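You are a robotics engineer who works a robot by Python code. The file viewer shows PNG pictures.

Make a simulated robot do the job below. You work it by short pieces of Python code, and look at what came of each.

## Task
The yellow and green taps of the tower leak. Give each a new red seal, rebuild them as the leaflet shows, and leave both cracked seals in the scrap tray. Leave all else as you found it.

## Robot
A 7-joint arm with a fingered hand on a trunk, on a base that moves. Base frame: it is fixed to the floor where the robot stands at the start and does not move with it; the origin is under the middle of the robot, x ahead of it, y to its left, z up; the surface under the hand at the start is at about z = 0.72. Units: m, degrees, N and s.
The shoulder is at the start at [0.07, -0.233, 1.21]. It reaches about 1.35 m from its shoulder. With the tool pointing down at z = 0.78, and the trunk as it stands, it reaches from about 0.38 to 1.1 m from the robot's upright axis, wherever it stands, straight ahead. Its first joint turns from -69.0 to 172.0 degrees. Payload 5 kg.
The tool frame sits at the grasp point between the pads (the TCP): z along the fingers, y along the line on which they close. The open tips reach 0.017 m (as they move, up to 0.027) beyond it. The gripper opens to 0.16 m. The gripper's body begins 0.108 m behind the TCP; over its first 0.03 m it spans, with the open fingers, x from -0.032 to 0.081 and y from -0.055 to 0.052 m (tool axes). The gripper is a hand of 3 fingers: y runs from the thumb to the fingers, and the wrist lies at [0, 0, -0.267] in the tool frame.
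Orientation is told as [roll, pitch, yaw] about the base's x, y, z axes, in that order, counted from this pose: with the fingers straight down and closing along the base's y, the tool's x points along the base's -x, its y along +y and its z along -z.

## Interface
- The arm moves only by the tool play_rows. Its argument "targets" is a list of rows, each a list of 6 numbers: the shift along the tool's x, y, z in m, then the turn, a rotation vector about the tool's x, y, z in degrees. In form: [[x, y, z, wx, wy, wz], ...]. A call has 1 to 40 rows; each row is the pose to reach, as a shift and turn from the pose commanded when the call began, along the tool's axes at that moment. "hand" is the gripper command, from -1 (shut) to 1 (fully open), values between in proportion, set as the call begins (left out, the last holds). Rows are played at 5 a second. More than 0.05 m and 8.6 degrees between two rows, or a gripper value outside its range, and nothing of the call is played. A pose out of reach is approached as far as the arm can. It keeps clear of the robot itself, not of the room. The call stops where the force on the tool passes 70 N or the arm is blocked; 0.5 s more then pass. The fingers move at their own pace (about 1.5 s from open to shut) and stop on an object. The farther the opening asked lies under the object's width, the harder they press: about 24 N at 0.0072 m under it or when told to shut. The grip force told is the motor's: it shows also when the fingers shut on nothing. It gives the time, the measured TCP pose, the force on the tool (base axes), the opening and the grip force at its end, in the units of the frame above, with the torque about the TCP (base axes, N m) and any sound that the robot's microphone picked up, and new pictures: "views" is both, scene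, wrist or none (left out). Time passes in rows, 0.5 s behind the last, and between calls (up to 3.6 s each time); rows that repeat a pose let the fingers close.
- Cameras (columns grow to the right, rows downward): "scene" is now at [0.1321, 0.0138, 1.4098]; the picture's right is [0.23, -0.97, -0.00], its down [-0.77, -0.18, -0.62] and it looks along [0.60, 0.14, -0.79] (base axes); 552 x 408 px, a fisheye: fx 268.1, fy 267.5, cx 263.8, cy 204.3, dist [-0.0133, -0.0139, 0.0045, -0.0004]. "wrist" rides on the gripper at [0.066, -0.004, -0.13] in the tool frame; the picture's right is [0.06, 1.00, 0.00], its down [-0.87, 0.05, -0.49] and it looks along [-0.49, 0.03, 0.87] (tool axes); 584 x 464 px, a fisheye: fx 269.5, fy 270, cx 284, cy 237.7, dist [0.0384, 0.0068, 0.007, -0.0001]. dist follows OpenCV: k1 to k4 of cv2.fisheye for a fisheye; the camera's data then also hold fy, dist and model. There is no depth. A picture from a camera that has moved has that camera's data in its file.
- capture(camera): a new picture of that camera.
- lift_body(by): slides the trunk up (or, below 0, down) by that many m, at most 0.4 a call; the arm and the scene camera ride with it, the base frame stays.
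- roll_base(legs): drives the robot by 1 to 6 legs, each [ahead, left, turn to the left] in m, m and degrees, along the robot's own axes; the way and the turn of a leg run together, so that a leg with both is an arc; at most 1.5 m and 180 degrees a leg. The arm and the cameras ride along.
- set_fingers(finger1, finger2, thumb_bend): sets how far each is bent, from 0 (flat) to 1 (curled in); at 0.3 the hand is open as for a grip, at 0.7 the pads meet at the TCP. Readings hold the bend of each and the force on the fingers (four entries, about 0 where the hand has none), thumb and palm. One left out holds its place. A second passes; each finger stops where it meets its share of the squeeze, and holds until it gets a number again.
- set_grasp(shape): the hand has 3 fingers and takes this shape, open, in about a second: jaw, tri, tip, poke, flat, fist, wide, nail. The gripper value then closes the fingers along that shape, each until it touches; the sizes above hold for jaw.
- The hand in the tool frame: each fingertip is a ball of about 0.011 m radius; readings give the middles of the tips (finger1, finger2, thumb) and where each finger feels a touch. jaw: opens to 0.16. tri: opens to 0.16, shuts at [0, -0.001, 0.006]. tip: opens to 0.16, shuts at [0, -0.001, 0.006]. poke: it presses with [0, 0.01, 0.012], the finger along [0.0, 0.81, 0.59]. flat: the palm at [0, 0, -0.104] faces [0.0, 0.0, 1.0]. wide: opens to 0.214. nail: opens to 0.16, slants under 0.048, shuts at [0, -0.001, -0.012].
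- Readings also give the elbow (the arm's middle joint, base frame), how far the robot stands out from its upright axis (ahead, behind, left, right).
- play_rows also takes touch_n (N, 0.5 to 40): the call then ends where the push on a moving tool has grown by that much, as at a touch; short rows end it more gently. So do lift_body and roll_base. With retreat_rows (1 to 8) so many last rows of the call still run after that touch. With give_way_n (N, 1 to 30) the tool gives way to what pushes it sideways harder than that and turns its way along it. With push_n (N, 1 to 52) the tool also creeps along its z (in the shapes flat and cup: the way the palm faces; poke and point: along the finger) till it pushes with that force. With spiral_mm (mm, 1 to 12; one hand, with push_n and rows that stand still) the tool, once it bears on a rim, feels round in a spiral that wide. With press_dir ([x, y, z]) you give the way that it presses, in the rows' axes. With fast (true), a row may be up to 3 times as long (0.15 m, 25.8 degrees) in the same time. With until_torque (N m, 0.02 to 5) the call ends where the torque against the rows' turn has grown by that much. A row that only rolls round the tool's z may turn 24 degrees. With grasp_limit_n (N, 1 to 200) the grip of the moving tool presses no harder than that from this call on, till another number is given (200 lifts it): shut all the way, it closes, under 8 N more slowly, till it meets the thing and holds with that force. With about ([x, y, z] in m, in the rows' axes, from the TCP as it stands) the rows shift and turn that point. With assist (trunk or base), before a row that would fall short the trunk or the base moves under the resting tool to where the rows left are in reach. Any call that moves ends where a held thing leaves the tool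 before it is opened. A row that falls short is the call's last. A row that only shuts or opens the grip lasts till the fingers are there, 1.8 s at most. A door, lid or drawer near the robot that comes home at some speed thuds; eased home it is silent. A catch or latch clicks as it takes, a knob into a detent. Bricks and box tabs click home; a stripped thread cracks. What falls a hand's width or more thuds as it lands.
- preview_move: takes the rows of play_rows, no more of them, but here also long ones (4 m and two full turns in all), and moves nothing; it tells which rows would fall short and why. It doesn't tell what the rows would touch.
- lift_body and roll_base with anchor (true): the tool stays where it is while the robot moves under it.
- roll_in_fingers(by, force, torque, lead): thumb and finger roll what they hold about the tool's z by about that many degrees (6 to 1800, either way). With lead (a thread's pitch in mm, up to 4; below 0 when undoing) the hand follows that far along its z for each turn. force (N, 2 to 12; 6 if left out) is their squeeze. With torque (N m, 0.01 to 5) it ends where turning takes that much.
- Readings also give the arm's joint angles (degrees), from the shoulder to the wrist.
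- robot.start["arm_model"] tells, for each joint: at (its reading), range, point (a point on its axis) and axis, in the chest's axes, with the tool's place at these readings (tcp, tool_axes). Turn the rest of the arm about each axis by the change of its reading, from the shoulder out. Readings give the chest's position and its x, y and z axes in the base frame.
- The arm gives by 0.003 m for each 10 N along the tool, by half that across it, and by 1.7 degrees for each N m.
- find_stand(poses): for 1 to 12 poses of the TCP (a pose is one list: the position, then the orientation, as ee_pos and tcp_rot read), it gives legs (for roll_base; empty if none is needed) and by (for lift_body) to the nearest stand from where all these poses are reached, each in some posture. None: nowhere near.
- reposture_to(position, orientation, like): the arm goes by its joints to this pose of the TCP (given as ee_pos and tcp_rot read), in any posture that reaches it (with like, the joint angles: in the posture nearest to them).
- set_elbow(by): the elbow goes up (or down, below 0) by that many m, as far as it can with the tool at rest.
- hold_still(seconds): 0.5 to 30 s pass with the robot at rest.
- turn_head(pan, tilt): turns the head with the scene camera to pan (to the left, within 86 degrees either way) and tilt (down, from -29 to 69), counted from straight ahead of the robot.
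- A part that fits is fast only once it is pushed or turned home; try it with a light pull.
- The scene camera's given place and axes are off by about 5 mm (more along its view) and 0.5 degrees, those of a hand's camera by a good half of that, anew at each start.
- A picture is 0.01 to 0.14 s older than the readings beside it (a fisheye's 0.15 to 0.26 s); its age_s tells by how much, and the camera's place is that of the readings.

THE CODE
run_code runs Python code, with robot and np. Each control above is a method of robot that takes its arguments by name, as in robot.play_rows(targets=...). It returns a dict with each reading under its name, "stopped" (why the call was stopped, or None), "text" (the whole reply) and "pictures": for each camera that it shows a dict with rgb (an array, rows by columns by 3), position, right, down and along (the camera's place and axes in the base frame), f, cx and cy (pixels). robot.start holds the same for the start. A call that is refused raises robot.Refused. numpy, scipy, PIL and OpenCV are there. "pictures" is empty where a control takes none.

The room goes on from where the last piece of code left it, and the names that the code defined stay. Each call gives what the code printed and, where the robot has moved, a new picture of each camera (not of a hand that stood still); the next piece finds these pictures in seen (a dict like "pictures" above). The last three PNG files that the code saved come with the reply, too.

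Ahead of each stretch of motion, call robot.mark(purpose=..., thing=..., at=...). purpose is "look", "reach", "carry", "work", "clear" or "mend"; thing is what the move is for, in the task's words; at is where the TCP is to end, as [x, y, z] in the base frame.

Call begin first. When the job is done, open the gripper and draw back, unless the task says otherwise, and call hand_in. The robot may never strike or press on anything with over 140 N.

Request:
begin()

```text
The code runs in /workdir/runs/start0.
time: 0.0
ee_pos: [0.6887, -0.0901, 1.2458]
tcp_rot: [0.1, 0.0, -0.1]
contact_force: [0.1, 0.4, 0.1]
torque: [0.0, -0.02, 0.03]
gripper_width: 0.1598
finger_force: 0.0
shape: jaw
bend: [0.3, 0.3, 0.3]
finger forces: [0.0, 0.0, 0.0, 0.0, 0.1, 0.1]
fingertips: [[0.0158, 0.0897, 0.0072], [-0.0152, 0.0898, 0.0073], [0.0002, -0.0922, 0.0048]]
joint angles: [138.9, 25.3, -111.5, 101.7, -83.7, 42.6, 70.3]
elbow: [0.4253, -0.44, 1.5948]
trunk travel left (down, up): [-0.6, 0.34]
robot x, y, heading: [0.0007, 0.0008, -0.0]
stands out: [0.751, 0.28, 0.28, 0.534]
chest position: [0.0053, -0.0024, 1.2091]
chest axes: [[1.0, 0.0, -0.0041], [0.0, 1.0, 0.003], [0.0041, -0.003, 1.0]]
head pan, tilt: [13.2, 51.8]
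at 0 s; pictures: scene, wrist
```

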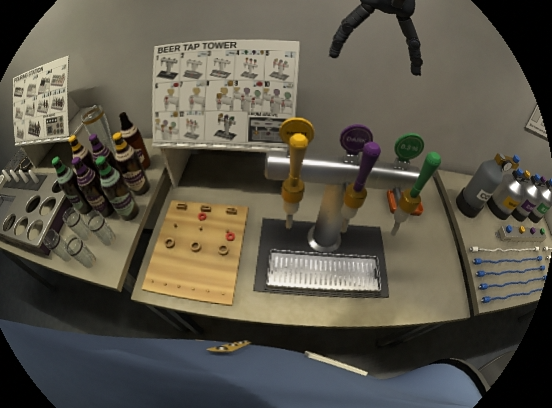

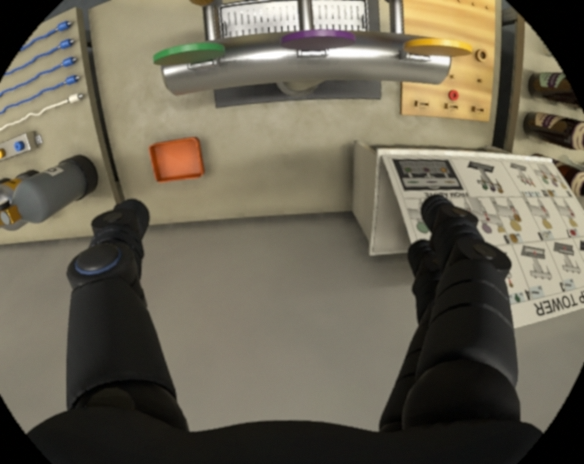

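```python
import cv2, os, json
from PIL import Image
print(robot.start.keys())
print(robot.start["arm_model"])
P=robot.start["pictures"]
for k,v in P.items():
    print(k,{a:(b if a!='rgb' else b.shape) for a,b in v.items()})
def crop(p,x0,y0,x1,y1,s,name):
    im=Image.fromarray(p['rgb'] if isinstance(p,dict) else p).crop((x0,y0,x1,y1)); im=im.resize((int(im.width*s),int(im.height*s)),Image.LANCZOS); im.save(name)
crop(P['scene'],140,30,310,160,7,'a.png')
crop(P['scene'],130,100,460,320,4,'b.png')
print(os.getcwd(), os.listdir('.'))
```

```text
dict_keys(['stopped', 'text', 'time', 'ee_pos', 'tcp_rot', 'contact_force', 'torque', 'gripper_width', 'finger_force', 'shape', 'bend', 'finger forces', 'fingertips', 'joint angles', 'elbow', 'trunk travel left (down, up)', 'robot x, y, heading', 'stands out', 'chest position', 'chest axes', 'head pan, tilt', 'pictures', 'arm_model'])
{'at': [138.9, 25.27, -111.5, 101.7, -83.7, 42.57, 70.29], 'range': [[-66.0, 170.0], [-23.0, 147.0], [-147.0, 147.0], [2.0, 144.0], [-84.0, 84.0], [-115.0, 115.0], [-172.0, 172.0]], 'point': [[0.0651, -0.1417, 0.0012], [0.0651, -0.2296, 0.0015], [0.1648, -0.3012, 0.1169], [0.4176, -0.4365, 0.3885], [0.6157, -0.0596, 0.3793], [0.6762, -0.0814, 0.3105], [0.6766, -0.0817, 0.2555]], 'axis': [[0.0, -1.0, 0.003], [0.7562, -0.0019, -0.6543], [0.5917, -0.4248, 0.6852], [-0.6012, 0.3337, 0.7261], [0.6883, -0.2453, 0.6827], [0.3375, 0.9413, -0.002], [0.0073, -0.0047, -1.0]], 'slides': [False, False, False, False, False, False, False], 'tcp': [0.6782, -0.0827, 0.0438], 'tool_axes': [[-1.0, 0.0001, -0.0073], [0.0002, 1.0, -0.0047], [0.0073, -0.0047, -1.0]]}
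scene {'position': array([0.1321, 0.0138, 1.4098]), 'right': array([ 0.2289, -0.9734, -0.0038]), 'down': array([-0.7674, -0.178 , -0.616 ]), 'along': array([ 0.599 ,  0.1439, -0.7877]), 'f': 268.1, 'cx': 263.8, 'cy': 204.3, 'fy': 267.5, 'dist': array([-0.0133, -0.0139,  0.0045, -0.0004]), 'model': 'fisheye', 'age_s': 0.238, 'rgb': (408, 552, 3)}
wrist {'position': array([ 0.6211, -0.0935,  1.3762]), 'right': array([-0.0619,  0.9981,  0.0023]), 'down': array([0.8698, 0.0528, 0.4905]), 'along': array([ 0.4894,  0.0325, -0.8714]), 'f': 269.5, 'cx': 284.0, 'cy': 237.7, 'fy': 270.0, 'dist': array([ 0.0384,  0.0068,  0.007 , -0.0001]), 'model': 'fisheye', 'age_s': 0.247, 'rgb': (464, 584, 3)}
/workdir/runs/start0 ['now.json', '.link', '.new', 'a.png', '.mark', '.shown', 'printed.txt', 'pics', 'b.png']
at 0 s; pictures: a.png, b.png
```

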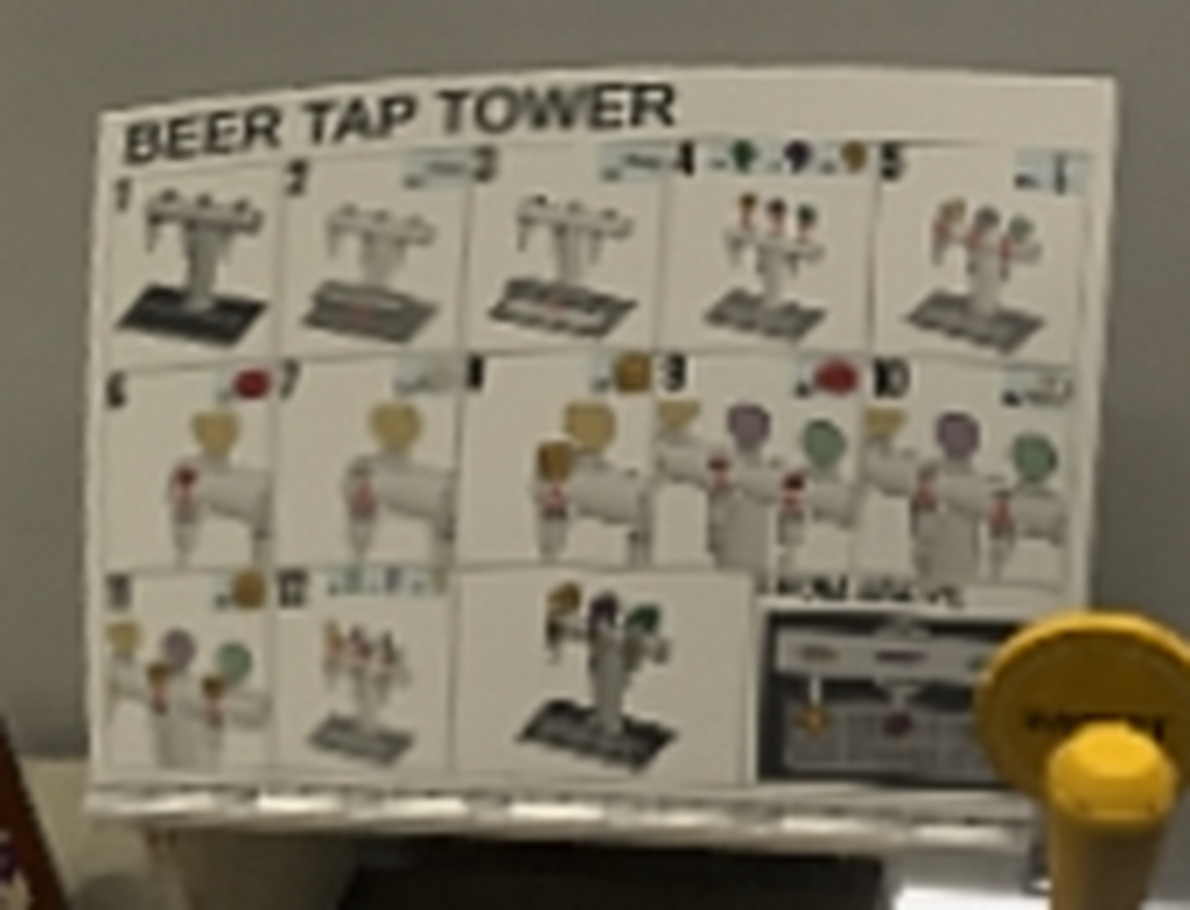

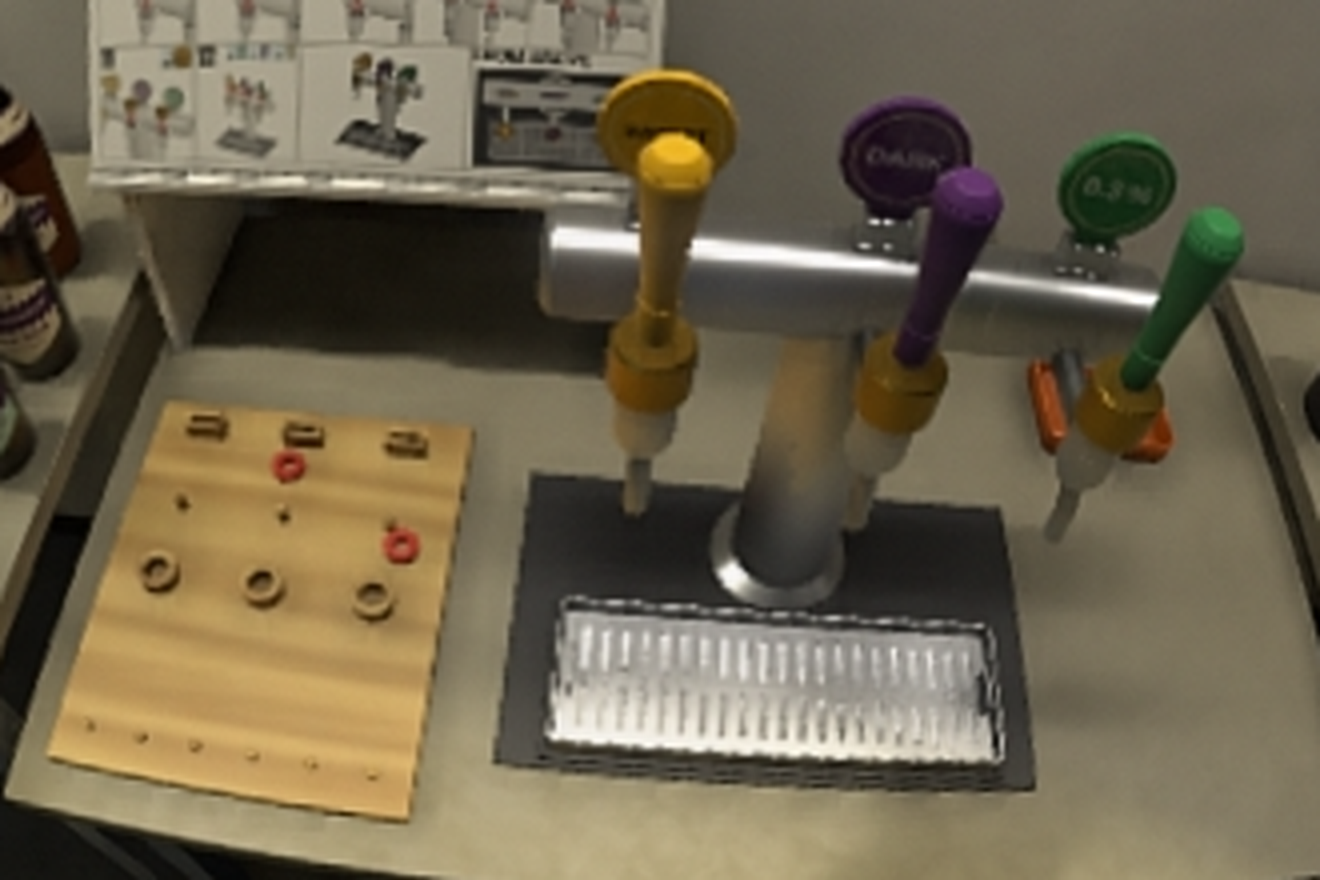

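```python
def avg(cam,n=6):
    ims=[]
    for i in range(n):
        r=robot.capture(camera=cam)
        p=r['pictures'][cam] if 'pictures' in r else r
        ims.append(p['rgb'].astype(np.float32))
    p=dict(p); p['rgb']=np.clip(np.mean(ims,0)+0.5,0,255).astype(np.uint8); p['sd']=np.std(ims,0).mean()
    return p
S0=avg('scene'); W0=avg('wrist'); print(S0['sd'],W0['sd'])
crop(W0,340,130,584,340,5,'a.png')
crop(W0,130,0,520,200,3.5,'b.png')
crop(S0,140,30,310,160,7,'c.png')
print(robot.capture(camera='scene')['text'])
```

```text
0.64501077 3.6312127
taken
at 0 s; pictures: a.png, b.png, c.png
```

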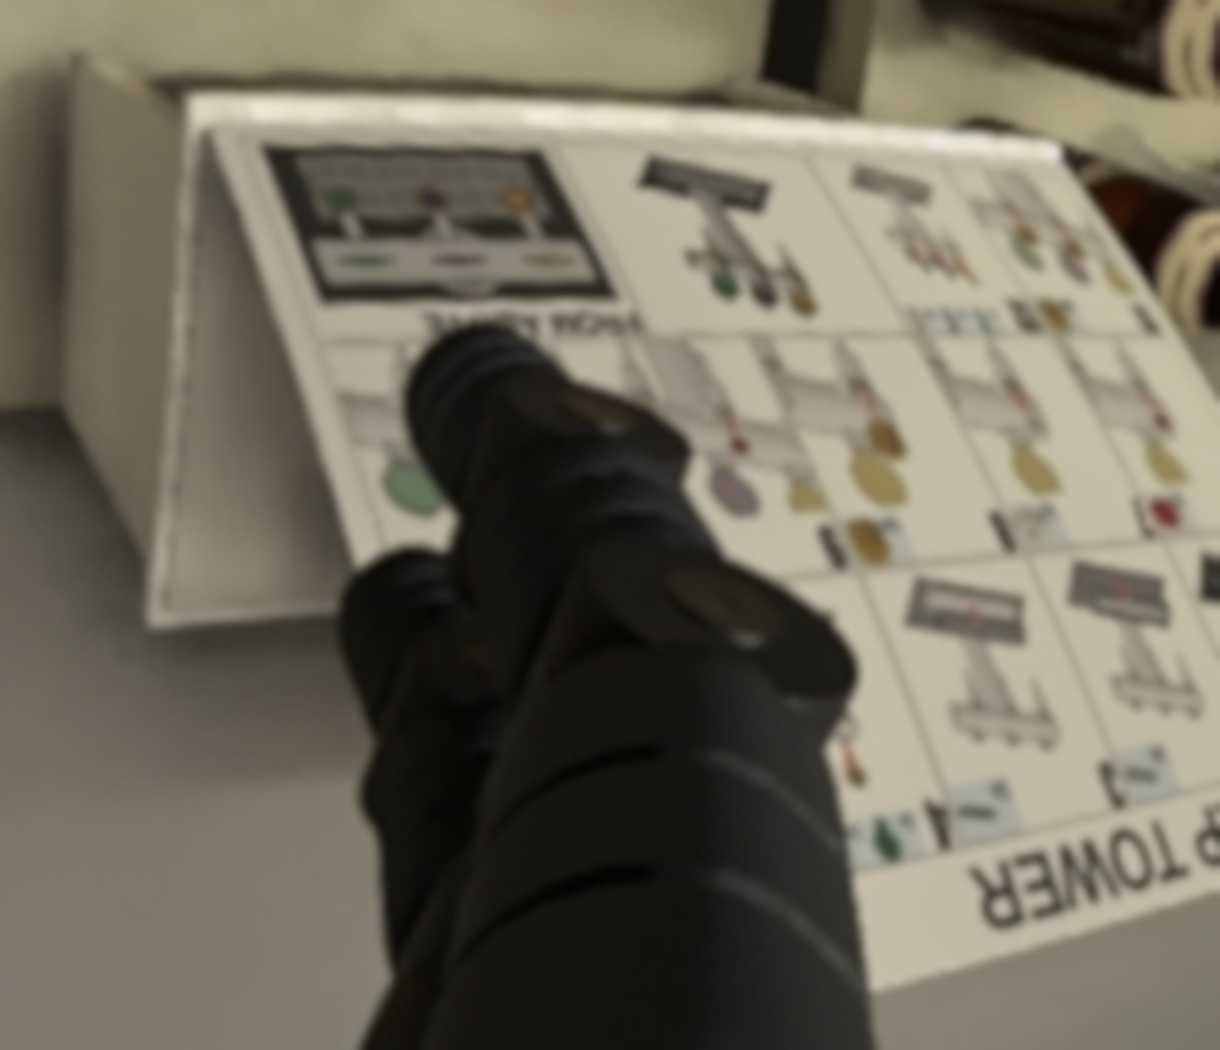

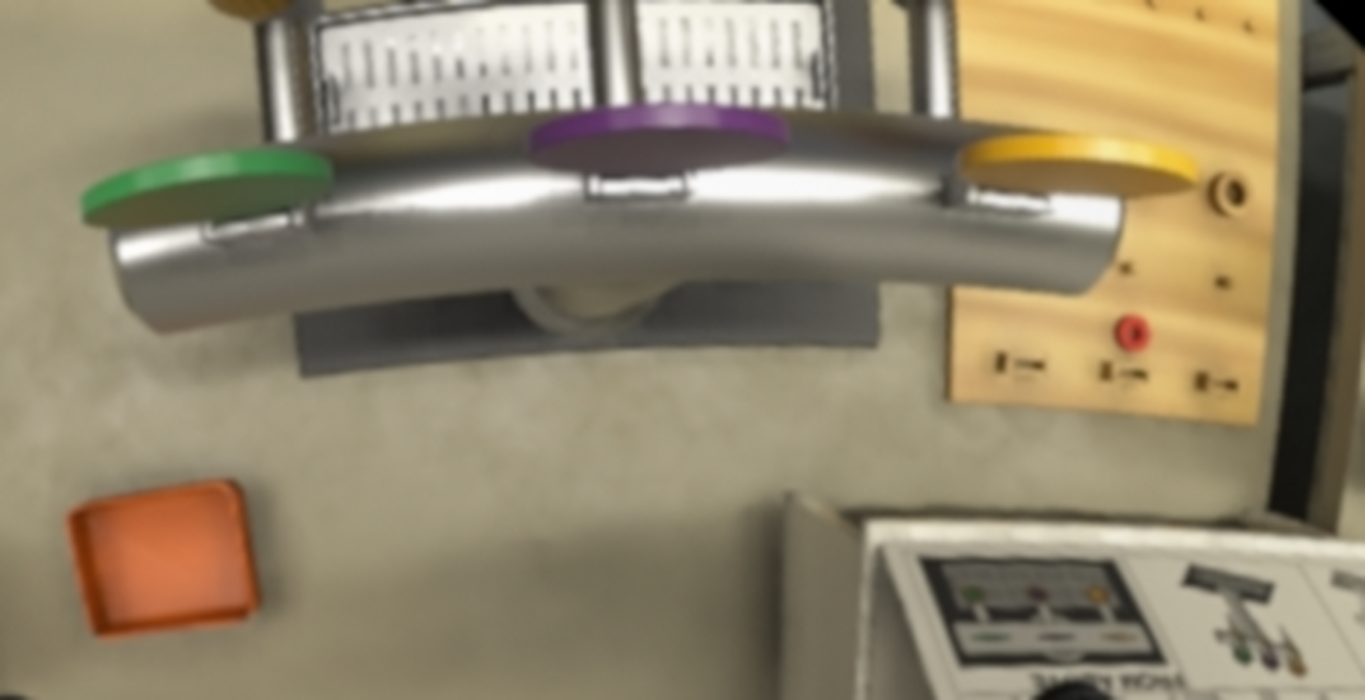

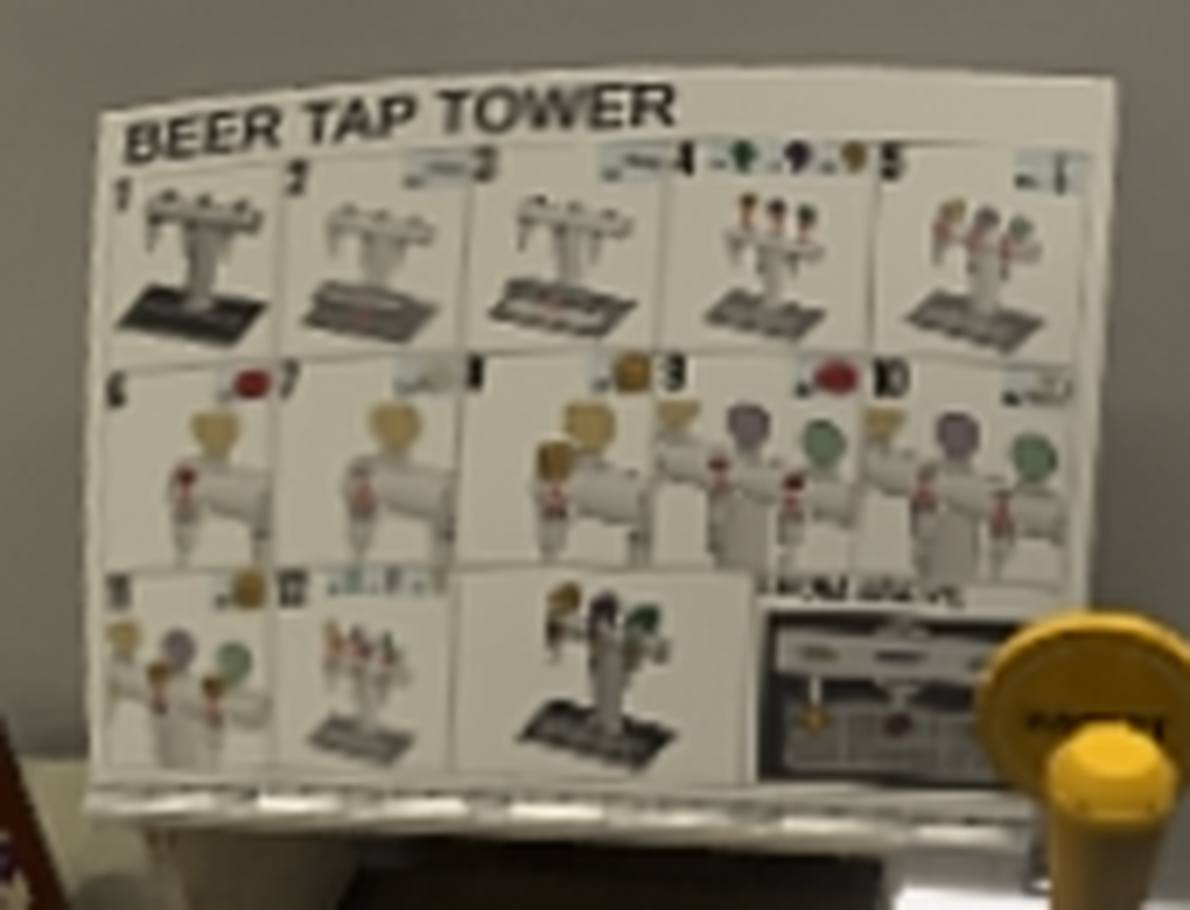

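```python
from scipy.spatial.transform import Rotation as Rot
np.set_printoptions(precision=4,suppress=True,linewidth=160)
def Kof(p): return np.array([[p['f'],0,p['cx']],[0,p['fy'],p['cy']],[0,0,1.]])
def Rof(p):
    R=np.array([p['right'],p['down'],p['along']]).T
    u,s,vt=np.linalg.svd(R); return u@vt
def ray(p,u,v):
    x=(u-p['cx'])/p['f']; y=(v-p['cy'])/p['fy']; td=np.hypot(x,y); th=td; k=p['dist']
    for i in range(20):
        th=td/(1+k[0]*th**2+k[1]*th**4+k[2]*th**6+k[3]*th**8)
    d=np.array([np.sin(th)*x/max(td,1e-12),np.sin(th)*y/max(td,1e-12),np.cos(th)])
    return Rof(p)@d
def proj(p,X):
    X=np.asarray(X,float); d=(X-p['position'])@Rof(p); r=np.hypot(d[...,0],d[...,1]); th=np.arctan2(r,d[...,2]); k=p['dist']
    td=th*(1+k[0]*th**2+k[1]*th**4+k[2]*th**6+k[3]*th**8); r=np.maximum(r,1e-12)
    return np.stack([p['cx']+p['f']*td*d[...,0]/r,p['cy']+p['fy']*td*d[...,1]/r],-1)
def onz(p,u,v,z):
    d=ray(p,u,v); return p['position']+d*(z-p['position'][2])/d[2]
def tri(*obs):
    A=np.zeros((3,3));b=np.zeros(3)
    for p,u,v in obs:
        d=ray(p,u,v);M=np.eye(3)-np.outer(d,d);A+=M;b+=M@p['position']
    X=np.linalg.solve(A,b); return X,[np.round(proj(p,X)-[u,v],1) for p,u,v in obs]
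def c2(x,y,x0,y0,s): return (x0+(x+0.5)/s-0.5,y0+(y+0.5)/s-0.5)
sb=lambda x,y:(S0,*c2(x,y,130,100,4)); wb=lambda x,y:(W0,*c2(x,y,130,0,3.5))
print('red seal A',tri(sb(288,465),wb(1132,332)))
print('board corner BR',tri(sb(474,428),wb(950,401)))
print('board corner BL',tri(sb(166,402),wb(1257,424)))
print('mat BL',tri(sb(531,472),wb(879,346)))
print('mat BR',tri(sb(1001,508),wb(301,377)))
print('ring L',tri(sb(159,569),wb(1229,193)))
print('badge Y',tri(sb(668,132),wb(1080,168)))
print('badge P',tri(sb(906,157),wb(660,140)))
print('badge G',tri(sb(1117,187),wb(207,190)))
for n,(u,v) in dict(sealB=(401,546),ringM=(262,585),ringR=(373,598),pinL=(183,502),pinM=(284,515),pinR=(391,527),f1=(89,725),f6=(372,775),cFL=(49,757),cFR=(409,819),tFL=(5,797)).items():
    print(n,onz(*sb(u,v),0.73))
print('tray',onz(*wb(163,558),0.73))
for (u,v) in [(100,113),(1116,78),(85,805),(760,785)]:
    print(ray(S0,*c2(u,v,140,30,7)))
wa=lambda x,y:(W0,*c2(x,y,340,130,5)); sa=lambda x,y:(S0,*c2(x,y,140,30,7))
print('leaf',tri(sa(760,612),wa(618,300)),tri(sa(760,783),wa(545,152)),tri(sa(252,383),wa(1167,512)),tri(sa(632,372),wa(868,542)),tri(sa(742,157),wa(888,838)))
```

```text
red seal A (array([0.5494, 0.3145, 0.747 ]), [array([-0.6, -0.5]), array([-0.8, -0.4])])
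board corner BR (array([0.625 , 0.1858, 0.7368]), [array([-0.7, -0.5]), array([-1.1, -0.5])])
board corner BL (array([0.5884, 0.4455, 0.7435]), [array([-0.8, -0.7]), array([-1.2, -0.6])])
mat BL (array([0.5965, 0.1317, 0.7317]), [array([-0.5, -0.3]), array([-0.7, -0.3])])
mat BR (array([ 0.6478, -0.2499,  0.7255]), [array([0.2, 0. ]), array([0.3, 0. ])])
ring L (array([0.4322, 0.3736, 0.7545]), [array([-0.5, -0.5]), array([-0.8, -0.3])])
badge Y (array([0.5464, 0.0518, 1.1073]), [array([-1.6, -1.2]), array([-3.6, -1.5])])
badge P (array([ 0.5617, -0.0662,  1.1046]), [array([-0.7, -0.3]), array([-1.5, -0.5])])
badge G (array([ 0.5785, -0.1856,  1.1037]), [array([0.6, 0. ]), array([1.3, 0.2])])
sealB [0.5089 0.2087 0.73  ]
ringM [0.4509 0.3    0.73  ]
ringR [0.4616 0.2156 0.73  ]
pinL [0.5044 0.391  0.73  ]
pinM [0.5134 0.3056 0.73  ]
pinR [0.5232 0.2211 0.73  ]
f1 [0.3069 0.385  0.73  ]
f6 [0.3314 0.1756 0.73  ]
cFL [0.2737 0.4051 0.73  ]
cFR [0.3079 0.1431 0.73  ]
tFL [0.2333 0.4259 0.73  ]
tray [ 0.7741 -0.3544  0.73  ]
[ 0.7804  0.5735 -0.2492]
[ 0.9543  0.0984 -0.2821]
[ 0.6056  0.5596 -0.5658]
[ 0.7463  0.2374 -0.6218]
leaf (array([0.7174, 0.1987, 1.0125]), [array([-1., -1.]), array([-2. , -1.2])]) (array([0.683 , 0.1928, 0.956 ]), [array([-1.4, -1.4]), array([-2.7, -1.5])]) (array([0.7315, 0.4106, 1.0993]), [array([-0.9, -1.6]), array([-2.5, -1.9])]) (array([0.7546, 0.2567, 1.0965]), [array([-1. , -1.5]), array([-2.6, -2. ])]) (array([0.8022, 0.2239, 1.1731]), [array([-0.9, -1.9]), array([-3.1, -3.1])])
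at 0 s; pictures: none, as the robot has not moved
```

```python
from scipy.optimize import least_squares
AM=robot.start['arm_model']; R0=np.diag([-1.,1,-1])
def RR(rpy): return Rot.from_euler('xyz',rpy,degrees=True).as_matrix()@R0
def rpyof(R): return Rot.from_matrix(R@R0).as_euler('xyz',degrees=True)
last=robot.start
def fk(q,cp=None,ca=None,allp=False):
    cp=np.array(last['chest position'] if cp is None else cp); ca=np.array(last['chest axes'] if ca is None else ca).T
    R=np.eye(3);t=np.zeros(3);pts=[]
    for i in range(7):
        a=np.array(AM['axis'][i]);a=a/np.linalg.norm(a);p=np.array(AM['point'][i])
        pts.append(cp+ca@(R@p+t))
        Ri=Rot.from_rotvec(a*np.radians(q[i]-AM['at'][i])).as_matrix()
        t=R@(p-Ri@p)+t;R=R@Ri
    P_=cp+ca@(R@np.array(AM['tcp'])+t); Rt=ca@R@np.array(AM['tool_axes']).T
    return (P_,Rt,np.array(pts)) if allp else (P_,Rt)
print(fk(last['joint angles'],allp=True))
LIM=np.array(AM['range'])
def ik(p,R,q0,dz=0,w=0.002):
    cp=np.array(last['chest position'])+[0,0,dz]; q0=np.clip(q0,LIM[:,0]+.01,LIM[:,1]-.01)
    def f(q):
        P_,Rt=fk(q,cp); return np.r_[(P_-p)*1000,np.degrees(Rot.from_matrix(Rt@R.T).as_rotvec())*3,w*(q-q0)]
    s=least_squares(f,q0,bounds=(LIM[:,0],LIM[:,1])); return s.x,np.linalg.norm(s.fun[:6])
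def mkrows(way,p0=None,R0_=None,step=0.04,astep=7.0):
    # way: list of (pos,R); straight segments; rows relative to the start pose
    p0=np.array(last['ee_pos']) if p0 is None else p0; Rs=RR(last['tcp_rot']) if R0_ is None else R0_
    rows=[];pa,Ra=p0,Rs
    for wp in way:
        pb,Rb=np.array(wp[0],float),wp[1]; st=wp[2] if len(wp)>2 else step
        rv=Rot.from_matrix(Ra.T@Rb).as_rotvec()
        n=max(1,int(np.ceil(max(np.linalg.norm(pb-pa)/st,np.degrees(np.linalg.norm(rv))/astep)-1e-6)))
        for i in range(1,n+1):
            s=i/n;p=pa+(pb-pa)*s;R=Ra@Rot.from_rotvec(rv*s).as_matrix()
            rows.append([*(Rs.T@(p-p0)),*np.degrees(Rot.from_matrix(Rs.T@R).as_rotvec())])
        pa,Ra=pb,Rb
    return [[float(x) for x in r] for r in rows]
CAMP=np.array([0.066,-0.004,-0.13]); CAMR=RR(last['tcp_rot']).T@Rof(W0)
print(CAMR, RR(last['tcp_rot']).T@(W0['position']-last['ee_pos']))
for rpy,p in [([0,-28,8],[0.655,0.285,1.125]),([0,-20,8],[0.64,0.285,1.13])]:
    R=RR(rpy); print('cam',p+R@CAMP,R@CAMR[:,2])
    print(robot.preview_move(targets=mkrows([([0.64,0.1,1.25],RR([0,-12,4])),(p,R)]))['text'])
    print(ik(np.array(p),R,np.array(last['joint angles'])))
```

```text
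(array([ 0.6836, -0.0854,  1.2499]), array([[-1.    ,  0.0007,  0.0027],
       [ 0.0006,  1.    , -0.0011],
       [-0.0027, -0.0011, -1.    ]]), array([[ 0.0704, -0.1441,  1.2096],
       [ 0.0704, -0.232 ,  1.2096],
       [ 0.1706, -0.304 ,  1.3244],
       [ 0.4244, -0.4403,  1.5945],
       [ 0.6226, -0.0635,  1.5858],
       [ 0.6828, -0.0851,  1.5166],
       [ 0.683 , -0.0852,  1.4616]]))
[[ 0.0637 -0.8697 -0.4894]
 [ 0.998   0.0552  0.0318]
 [-0.0006 -0.4904  0.8715]] [ 0.0676 -0.0033 -0.1304]
cam [0.5374 0.2644 1.2088] [ 0.8286  0.1485 -0.5397]
every row is in reach
fingertips at the last pose, as now bent (base frame): [[0.63, 0.374, 1.113], [0.656, 0.377, 1.127], [0.668, 0.195, 1.122]]
(array([ 131.5073,   -4.9917, -102.4952,  104.1298,  -69.8315,    8.7323,  102.5873]), np.float64(9.192528156605477e-05))
cam [0.5351 0.2662 1.2296] [ 0.7461  0.1369 -0.6516]
every row is in reach
fingertips at the last pose, as now bent (base frame): [[0.613, 0.373, 1.12], [0.641, 0.377, 1.13], [0.652, 0.195, 1.127]]
(array([ 130.8262,   -4.5325, -101.3523,  100.8539,  -70.4288,   17.3564,   99.302 ]), np.float64(7.307954921449773e-05))
at 0 s; pictures: scene, wrist
```

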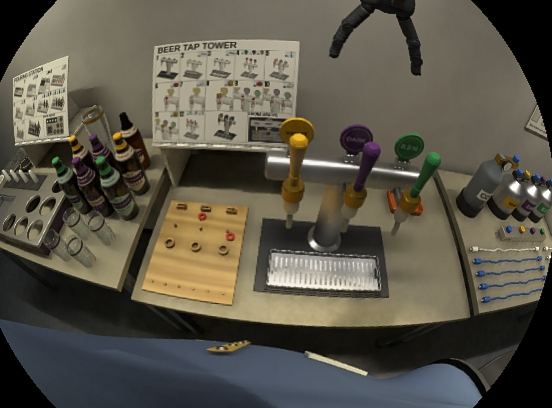

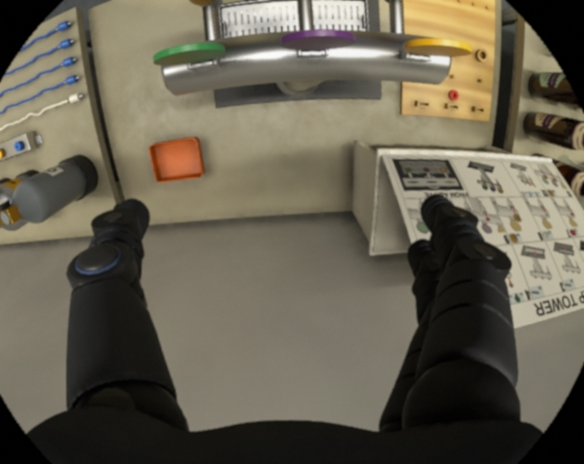

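```python
LOG=[]
def show(r,keys=('time','ee_pos','tcp_rot','contact_force','torque','gripper_width','finger_force','joint angles')):
    print('stopped:',r.get('stopped'),' | '.join(f"{k}={r[k]}" for k in keys if k in r))
    for l in r['text'].split('\n'):
        if not any(l.startswith(k) for k in ['time','ee_pos','tcp_rot','contact_force','torque:','gripper_width','finger_force','shape','bend','finger forces','fingertips','joint angles','elbow','trunk travel','robot x','stands out','chest','head pan']): print('   >>',l)
def upd(r,quiet=False):
    global last
    last=r; LOG.append(r)
    if not quiet: show(r)
    return r
def go(way,step=0.04,astep=7.0,**kw):
    rows=mkrows(way,step=step,astep=astep)
    return upd(robot.play_rows(targets=rows,**kw))
R=RR([0,-42,8]); p=np.array([0.672,0.29,1.15]); print('cam',p+R@CAMP,R@CAMR[:,2])
way=[([0.675,0.10,1.225],RR([0,-21,4])),(p,R)]
print(robot.preview_move(targets=mkrows(way))['text'])
robot.mark(purpose='look',thing='the leaflet',at=list(p))
r=go(way,hand=-0.25)
W1=avg('wrist',8); S1=avg('scene',3)
im=np.rot90(W1['rgb'],2).copy(); crop(im,0,60,584,464,2.4,'a.png')
```

```text
cam [0.5378 0.2671 1.2024] [ 0.9332  0.1632 -0.3202]
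every row is in reach
fingertips at the last pose, as now bent (base frame): [[0.651, 0.379, 1.136], [0.673, 0.382, 1.156], [0.686, 0.2, 1.148]]
stopped: None time=3.5 | ee_pos=[0.6691, 0.2899, 1.1544] | tcp_rot=[0.0, -42.0, 8.2] | contact_force=[-0.7, -0.5, 0.2] | torque=[0.03, 0.01, 0.01] | gripper_width=0.0598 | finger_force=0.1 | joint angles=[140.8, -8.4, -108.2, 109.1, -64.0, -0.3, 110.5]
   >> joints allow a turn about the tool's z of: [60.0, -120.0]
at 3 s; pictures: scene, wrist, a.png
```

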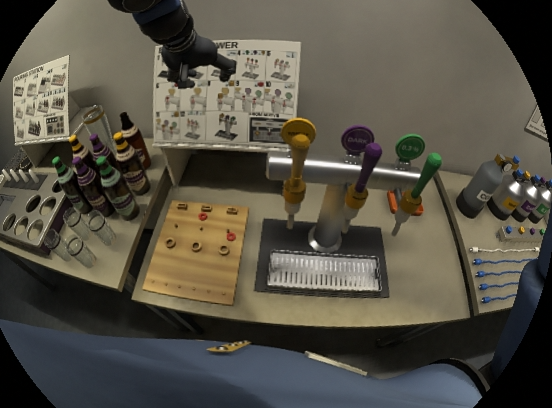

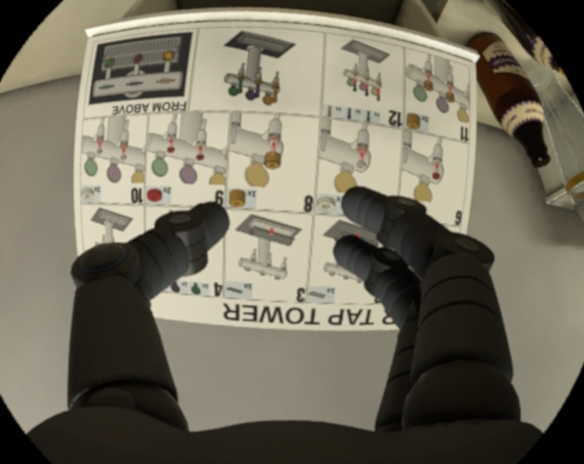

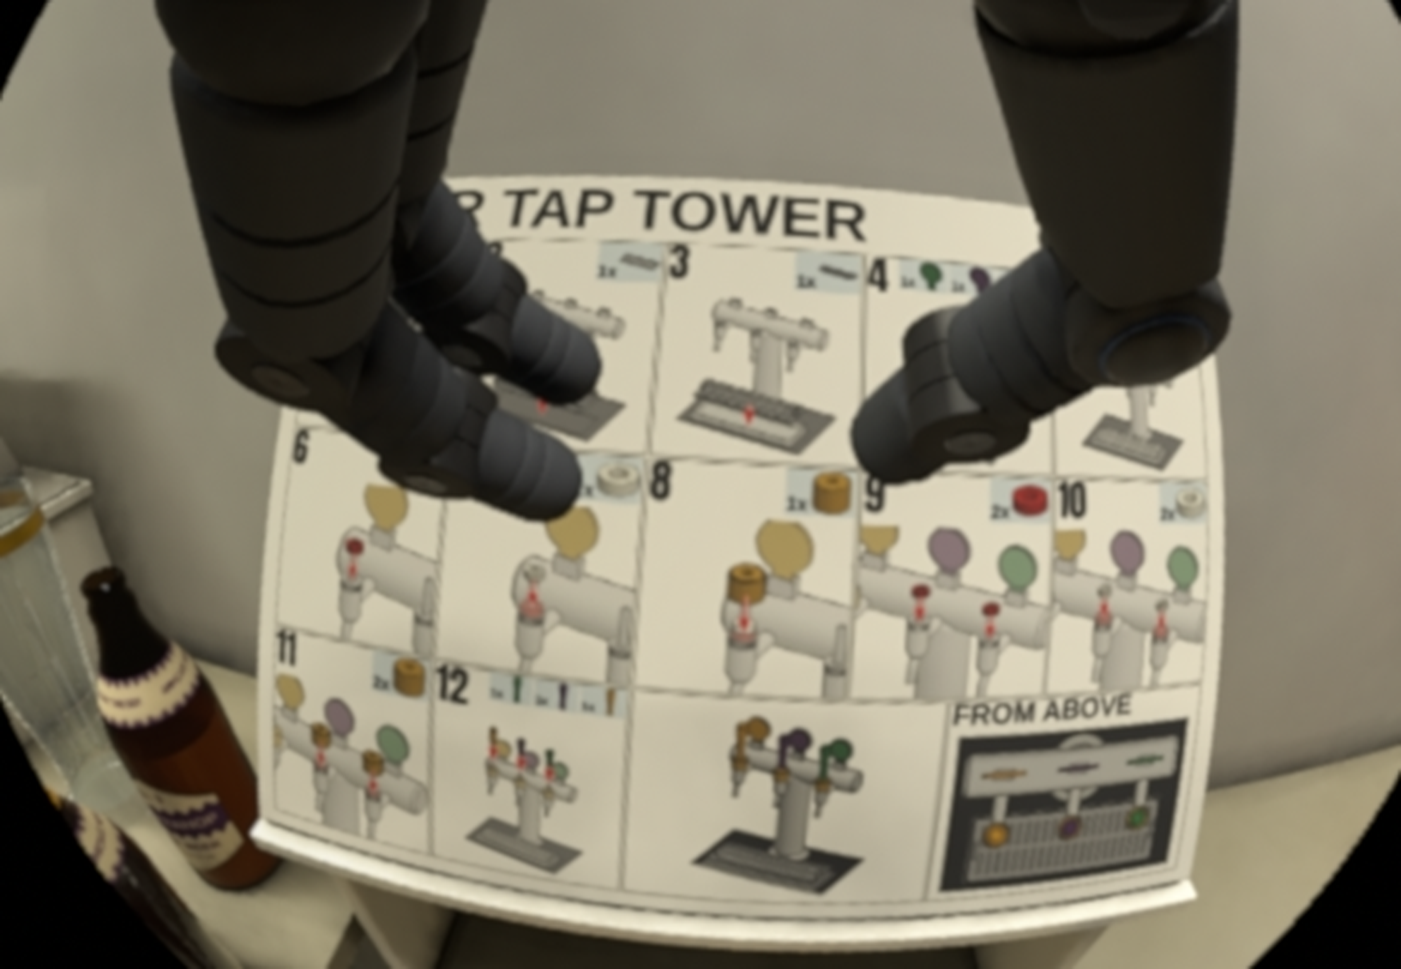

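```python
W1=avg('wrist',24)
def sharp(im,s=1.2,a=1.3):
    f=im.astype(np.float32); return np.clip(f+a*(f-cv2.GaussianBlur(f,(0,0),s)),0,255).astype(np.uint8)
im=sharp(np.rot90(W1['rgb'],2).copy())
crop(im,105,230,365,360,5.5,'a.png'); crop(im,345,240,515,440,6,'b.png'); crop(im,105,315,390,440,5,'c.png')
```

```text
at 3 s; pictures: a.png, b.png, c.png
```

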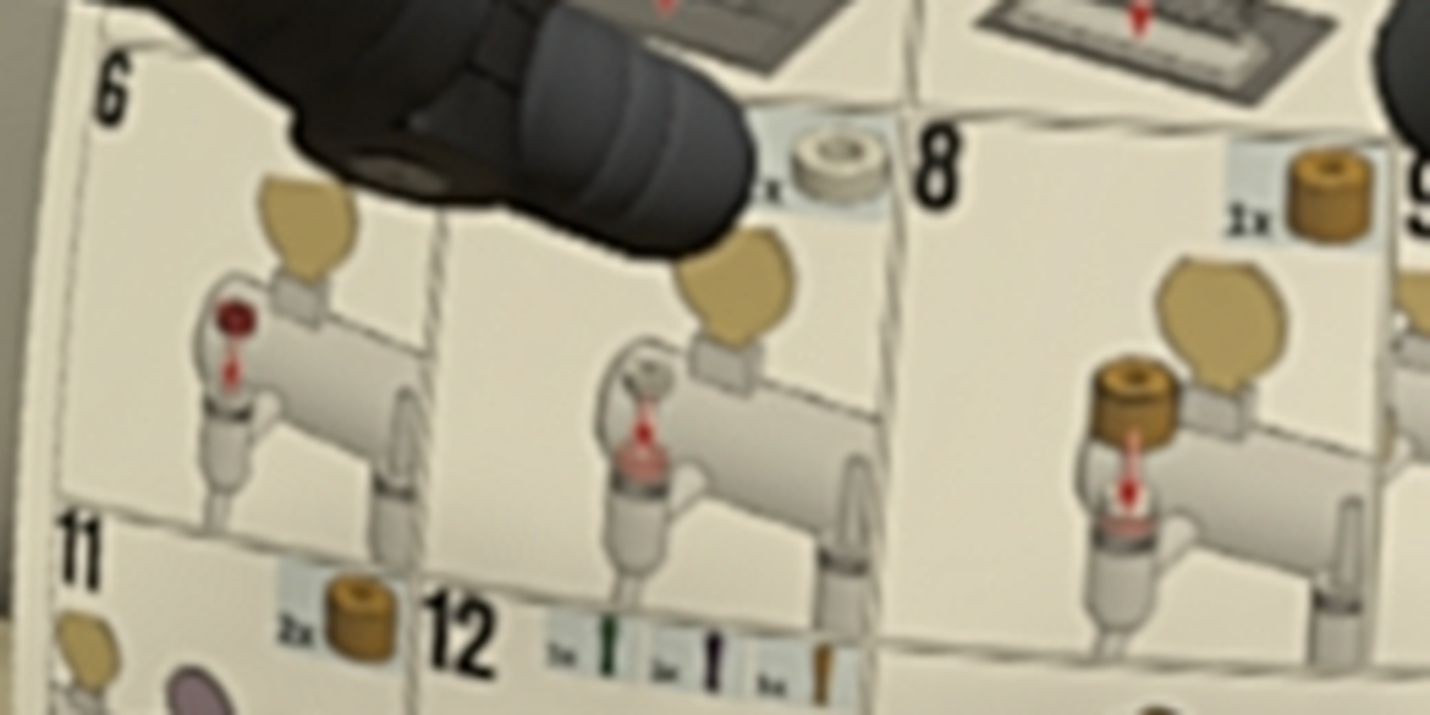

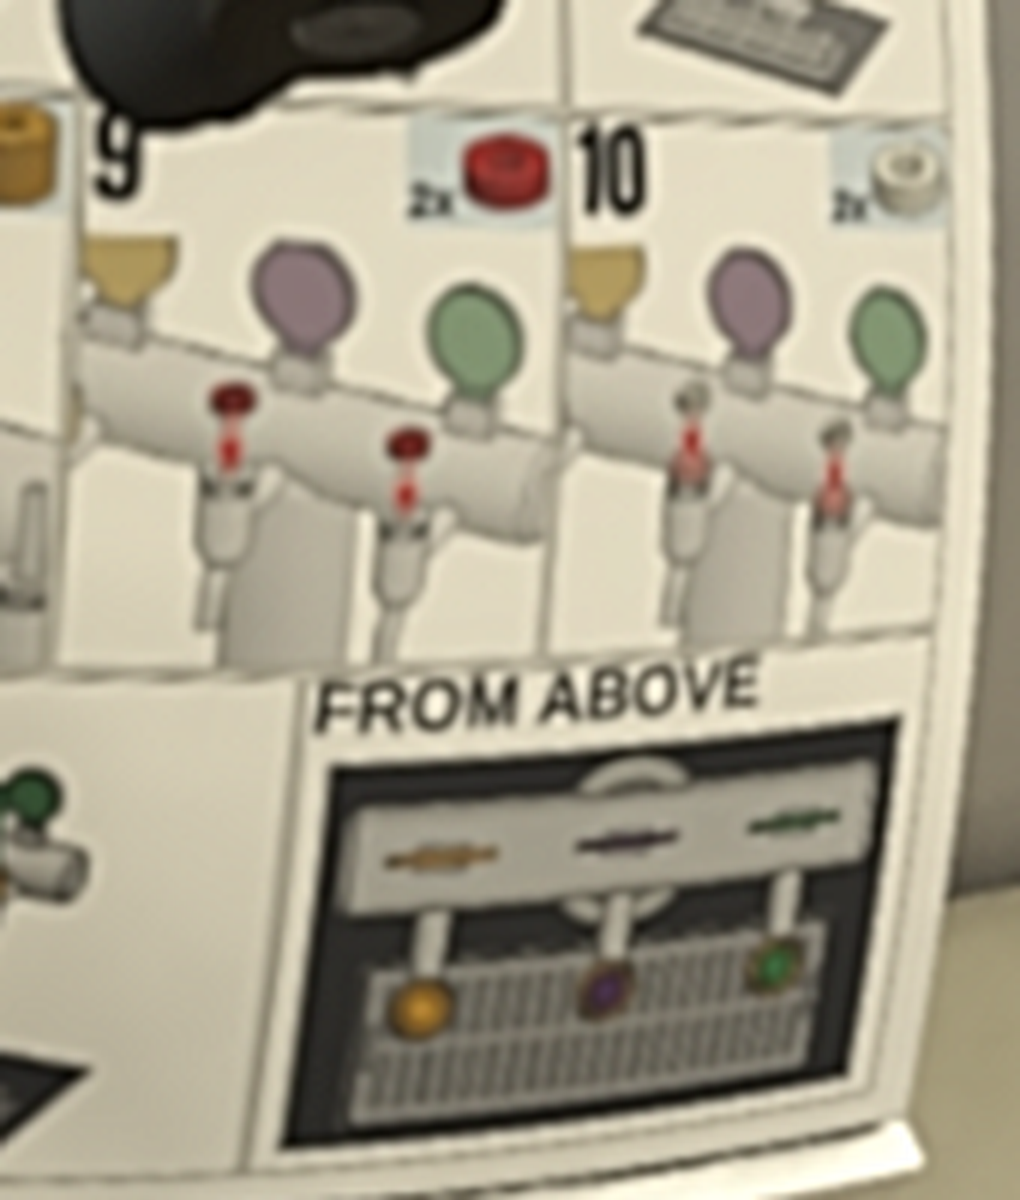

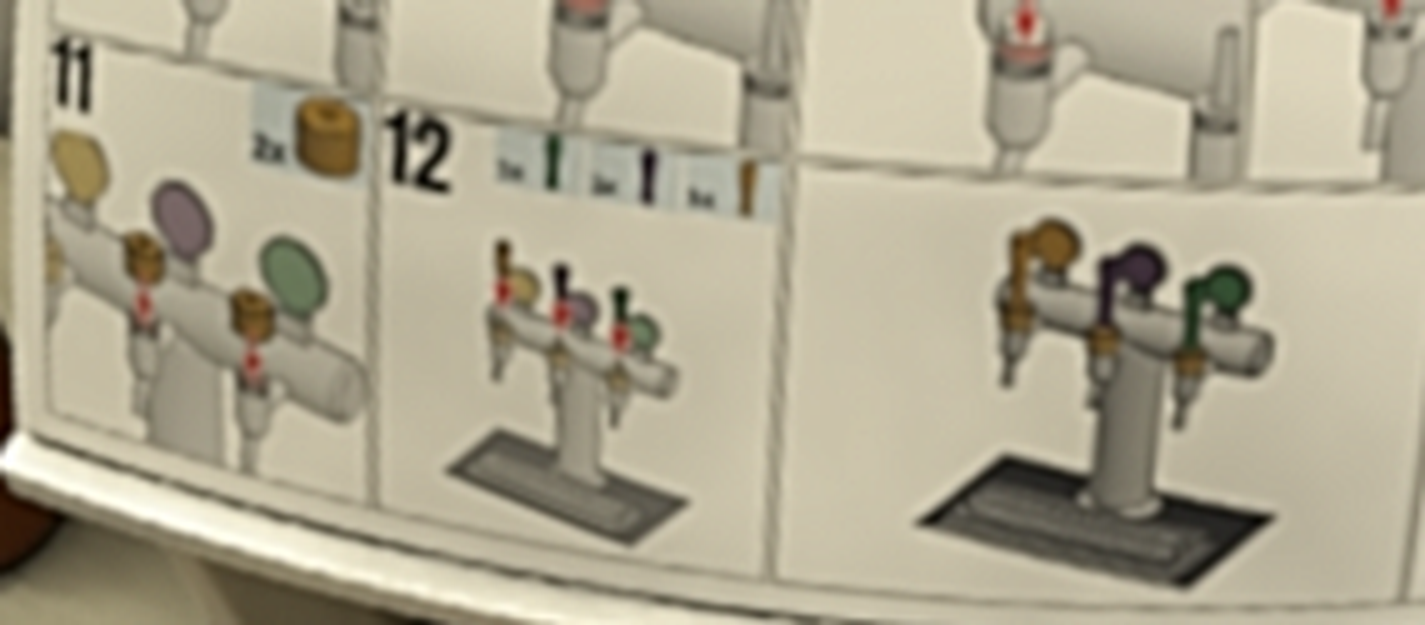

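```python
print(last['text'])
print(fk(last['joint angles'],allp=True))
for p in (S0,S1,W1): print({a:b for a,b in p.items() if a in('position','right','down','along')})
print(RR(last['tcp_rot']).T@Rof(W1), RR(last['tcp_rot']).T@(W1['position']-last['ee_pos']))
S1=avg('scene',10)
crop(sharp(S1['rgb'],1.0,0.6),260,110,460,245,7,'a.png')
crop(sharp(S1['rgb'],1.0,0.6),135,190,260,310,9,'b.png')
```

```text
time: 3.5
ee_pos: [0.6691, 0.2899, 1.1544]
tcp_rot: [0.0, -42.0, 8.2]
contact_force: [-0.7, -0.5, 0.2]
torque: [0.03, 0.01, 0.01]
gripper_width: 0.0598
finger_force: 0.1
shape: jaw
bend: [0.55, 0.55, 0.55]
finger forces: [0.0, 0.0, 0.0, 0.0, 0.1, 0.1]
fingertips: [[0.0152, 0.0401, 0.0058], [-0.0149, 0.0399, 0.0061], [-0.0003, -0.0418, 0.0055]]
joint angles: [140.8, -8.4, -108.2, 109.1, -64.0, -0.3, 110.5]
elbow: [0.4281, -0.1164, 1.6306]
joints allow a turn about the tool's z of: [60.0, -120.0]
trunk travel left (down, up): [-0.6, 0.34]
robot x, y, heading: [0.0007, 0.0008, -0.0]
stands out: [0.699, 0.28, 0.37, 0.312]
chest position: [0.0028, -0.0003, 1.2096]
chest axes: [[1.0, 0.0001, -0.0036], [-0.0001, 1.0, 0.0005], [0.0036, -0.0005, 1.0]]
head pan, tilt: [13.2, 51.8]
(array([0.6639, 0.294 , 1.156 ]), array([[-0.7331, -0.1404,  0.6656],
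       [-0.1069,  0.9901,  0.0912],
       [-0.6718, -0.0043, -0.7408]]), array([[ 0.0679, -0.142 ,  1.2105],
       [ 0.0679, -0.2299,  1.2108],
       [ 0.1732, -0.205 ,  1.3399],
       [ 0.4246, -0.1114,  1.6297],
       [ 0.4239,  0.2613,  1.4236],
       [ 0.4863,  0.2697,  1.3535],
       [ 0.5229,  0.2747,  1.3128]]))
{'position': array([0.1321, 0.0138, 1.4098]), 'right': array([ 0.2289, -0.9734, -0.0038]), 'down': array([-0.7674, -0.178 , -0.616 ]), 'along': array([ 0.599 ,  0.1439, -0.7877])}
{'position': array([0.1315, 0.0173, 1.4106]), 'right': array([ 0.229 , -0.9734, -0.0013]), 'down': array([-0.7671, -0.1796, -0.6159]), 'along': array([ 0.5993,  0.142 , -0.7878])}
{'position': array([0.5359, 0.2664, 1.2046]), 'right': array([-0.1858,  0.9817, -0.0426]), 'down': array([0.3085, 0.0994, 0.946 ]), 'along': array([ 0.9329,  0.1626, -0.3213])}
[[ 0.0611 -0.8705 -0.4884]
 [ 0.9981  0.0544  0.0279]
 [ 0.0023 -0.4892  0.8722]] [ 0.0669 -0.0043 -0.1278]
at 3 s; pictures: a.png, b.png
```

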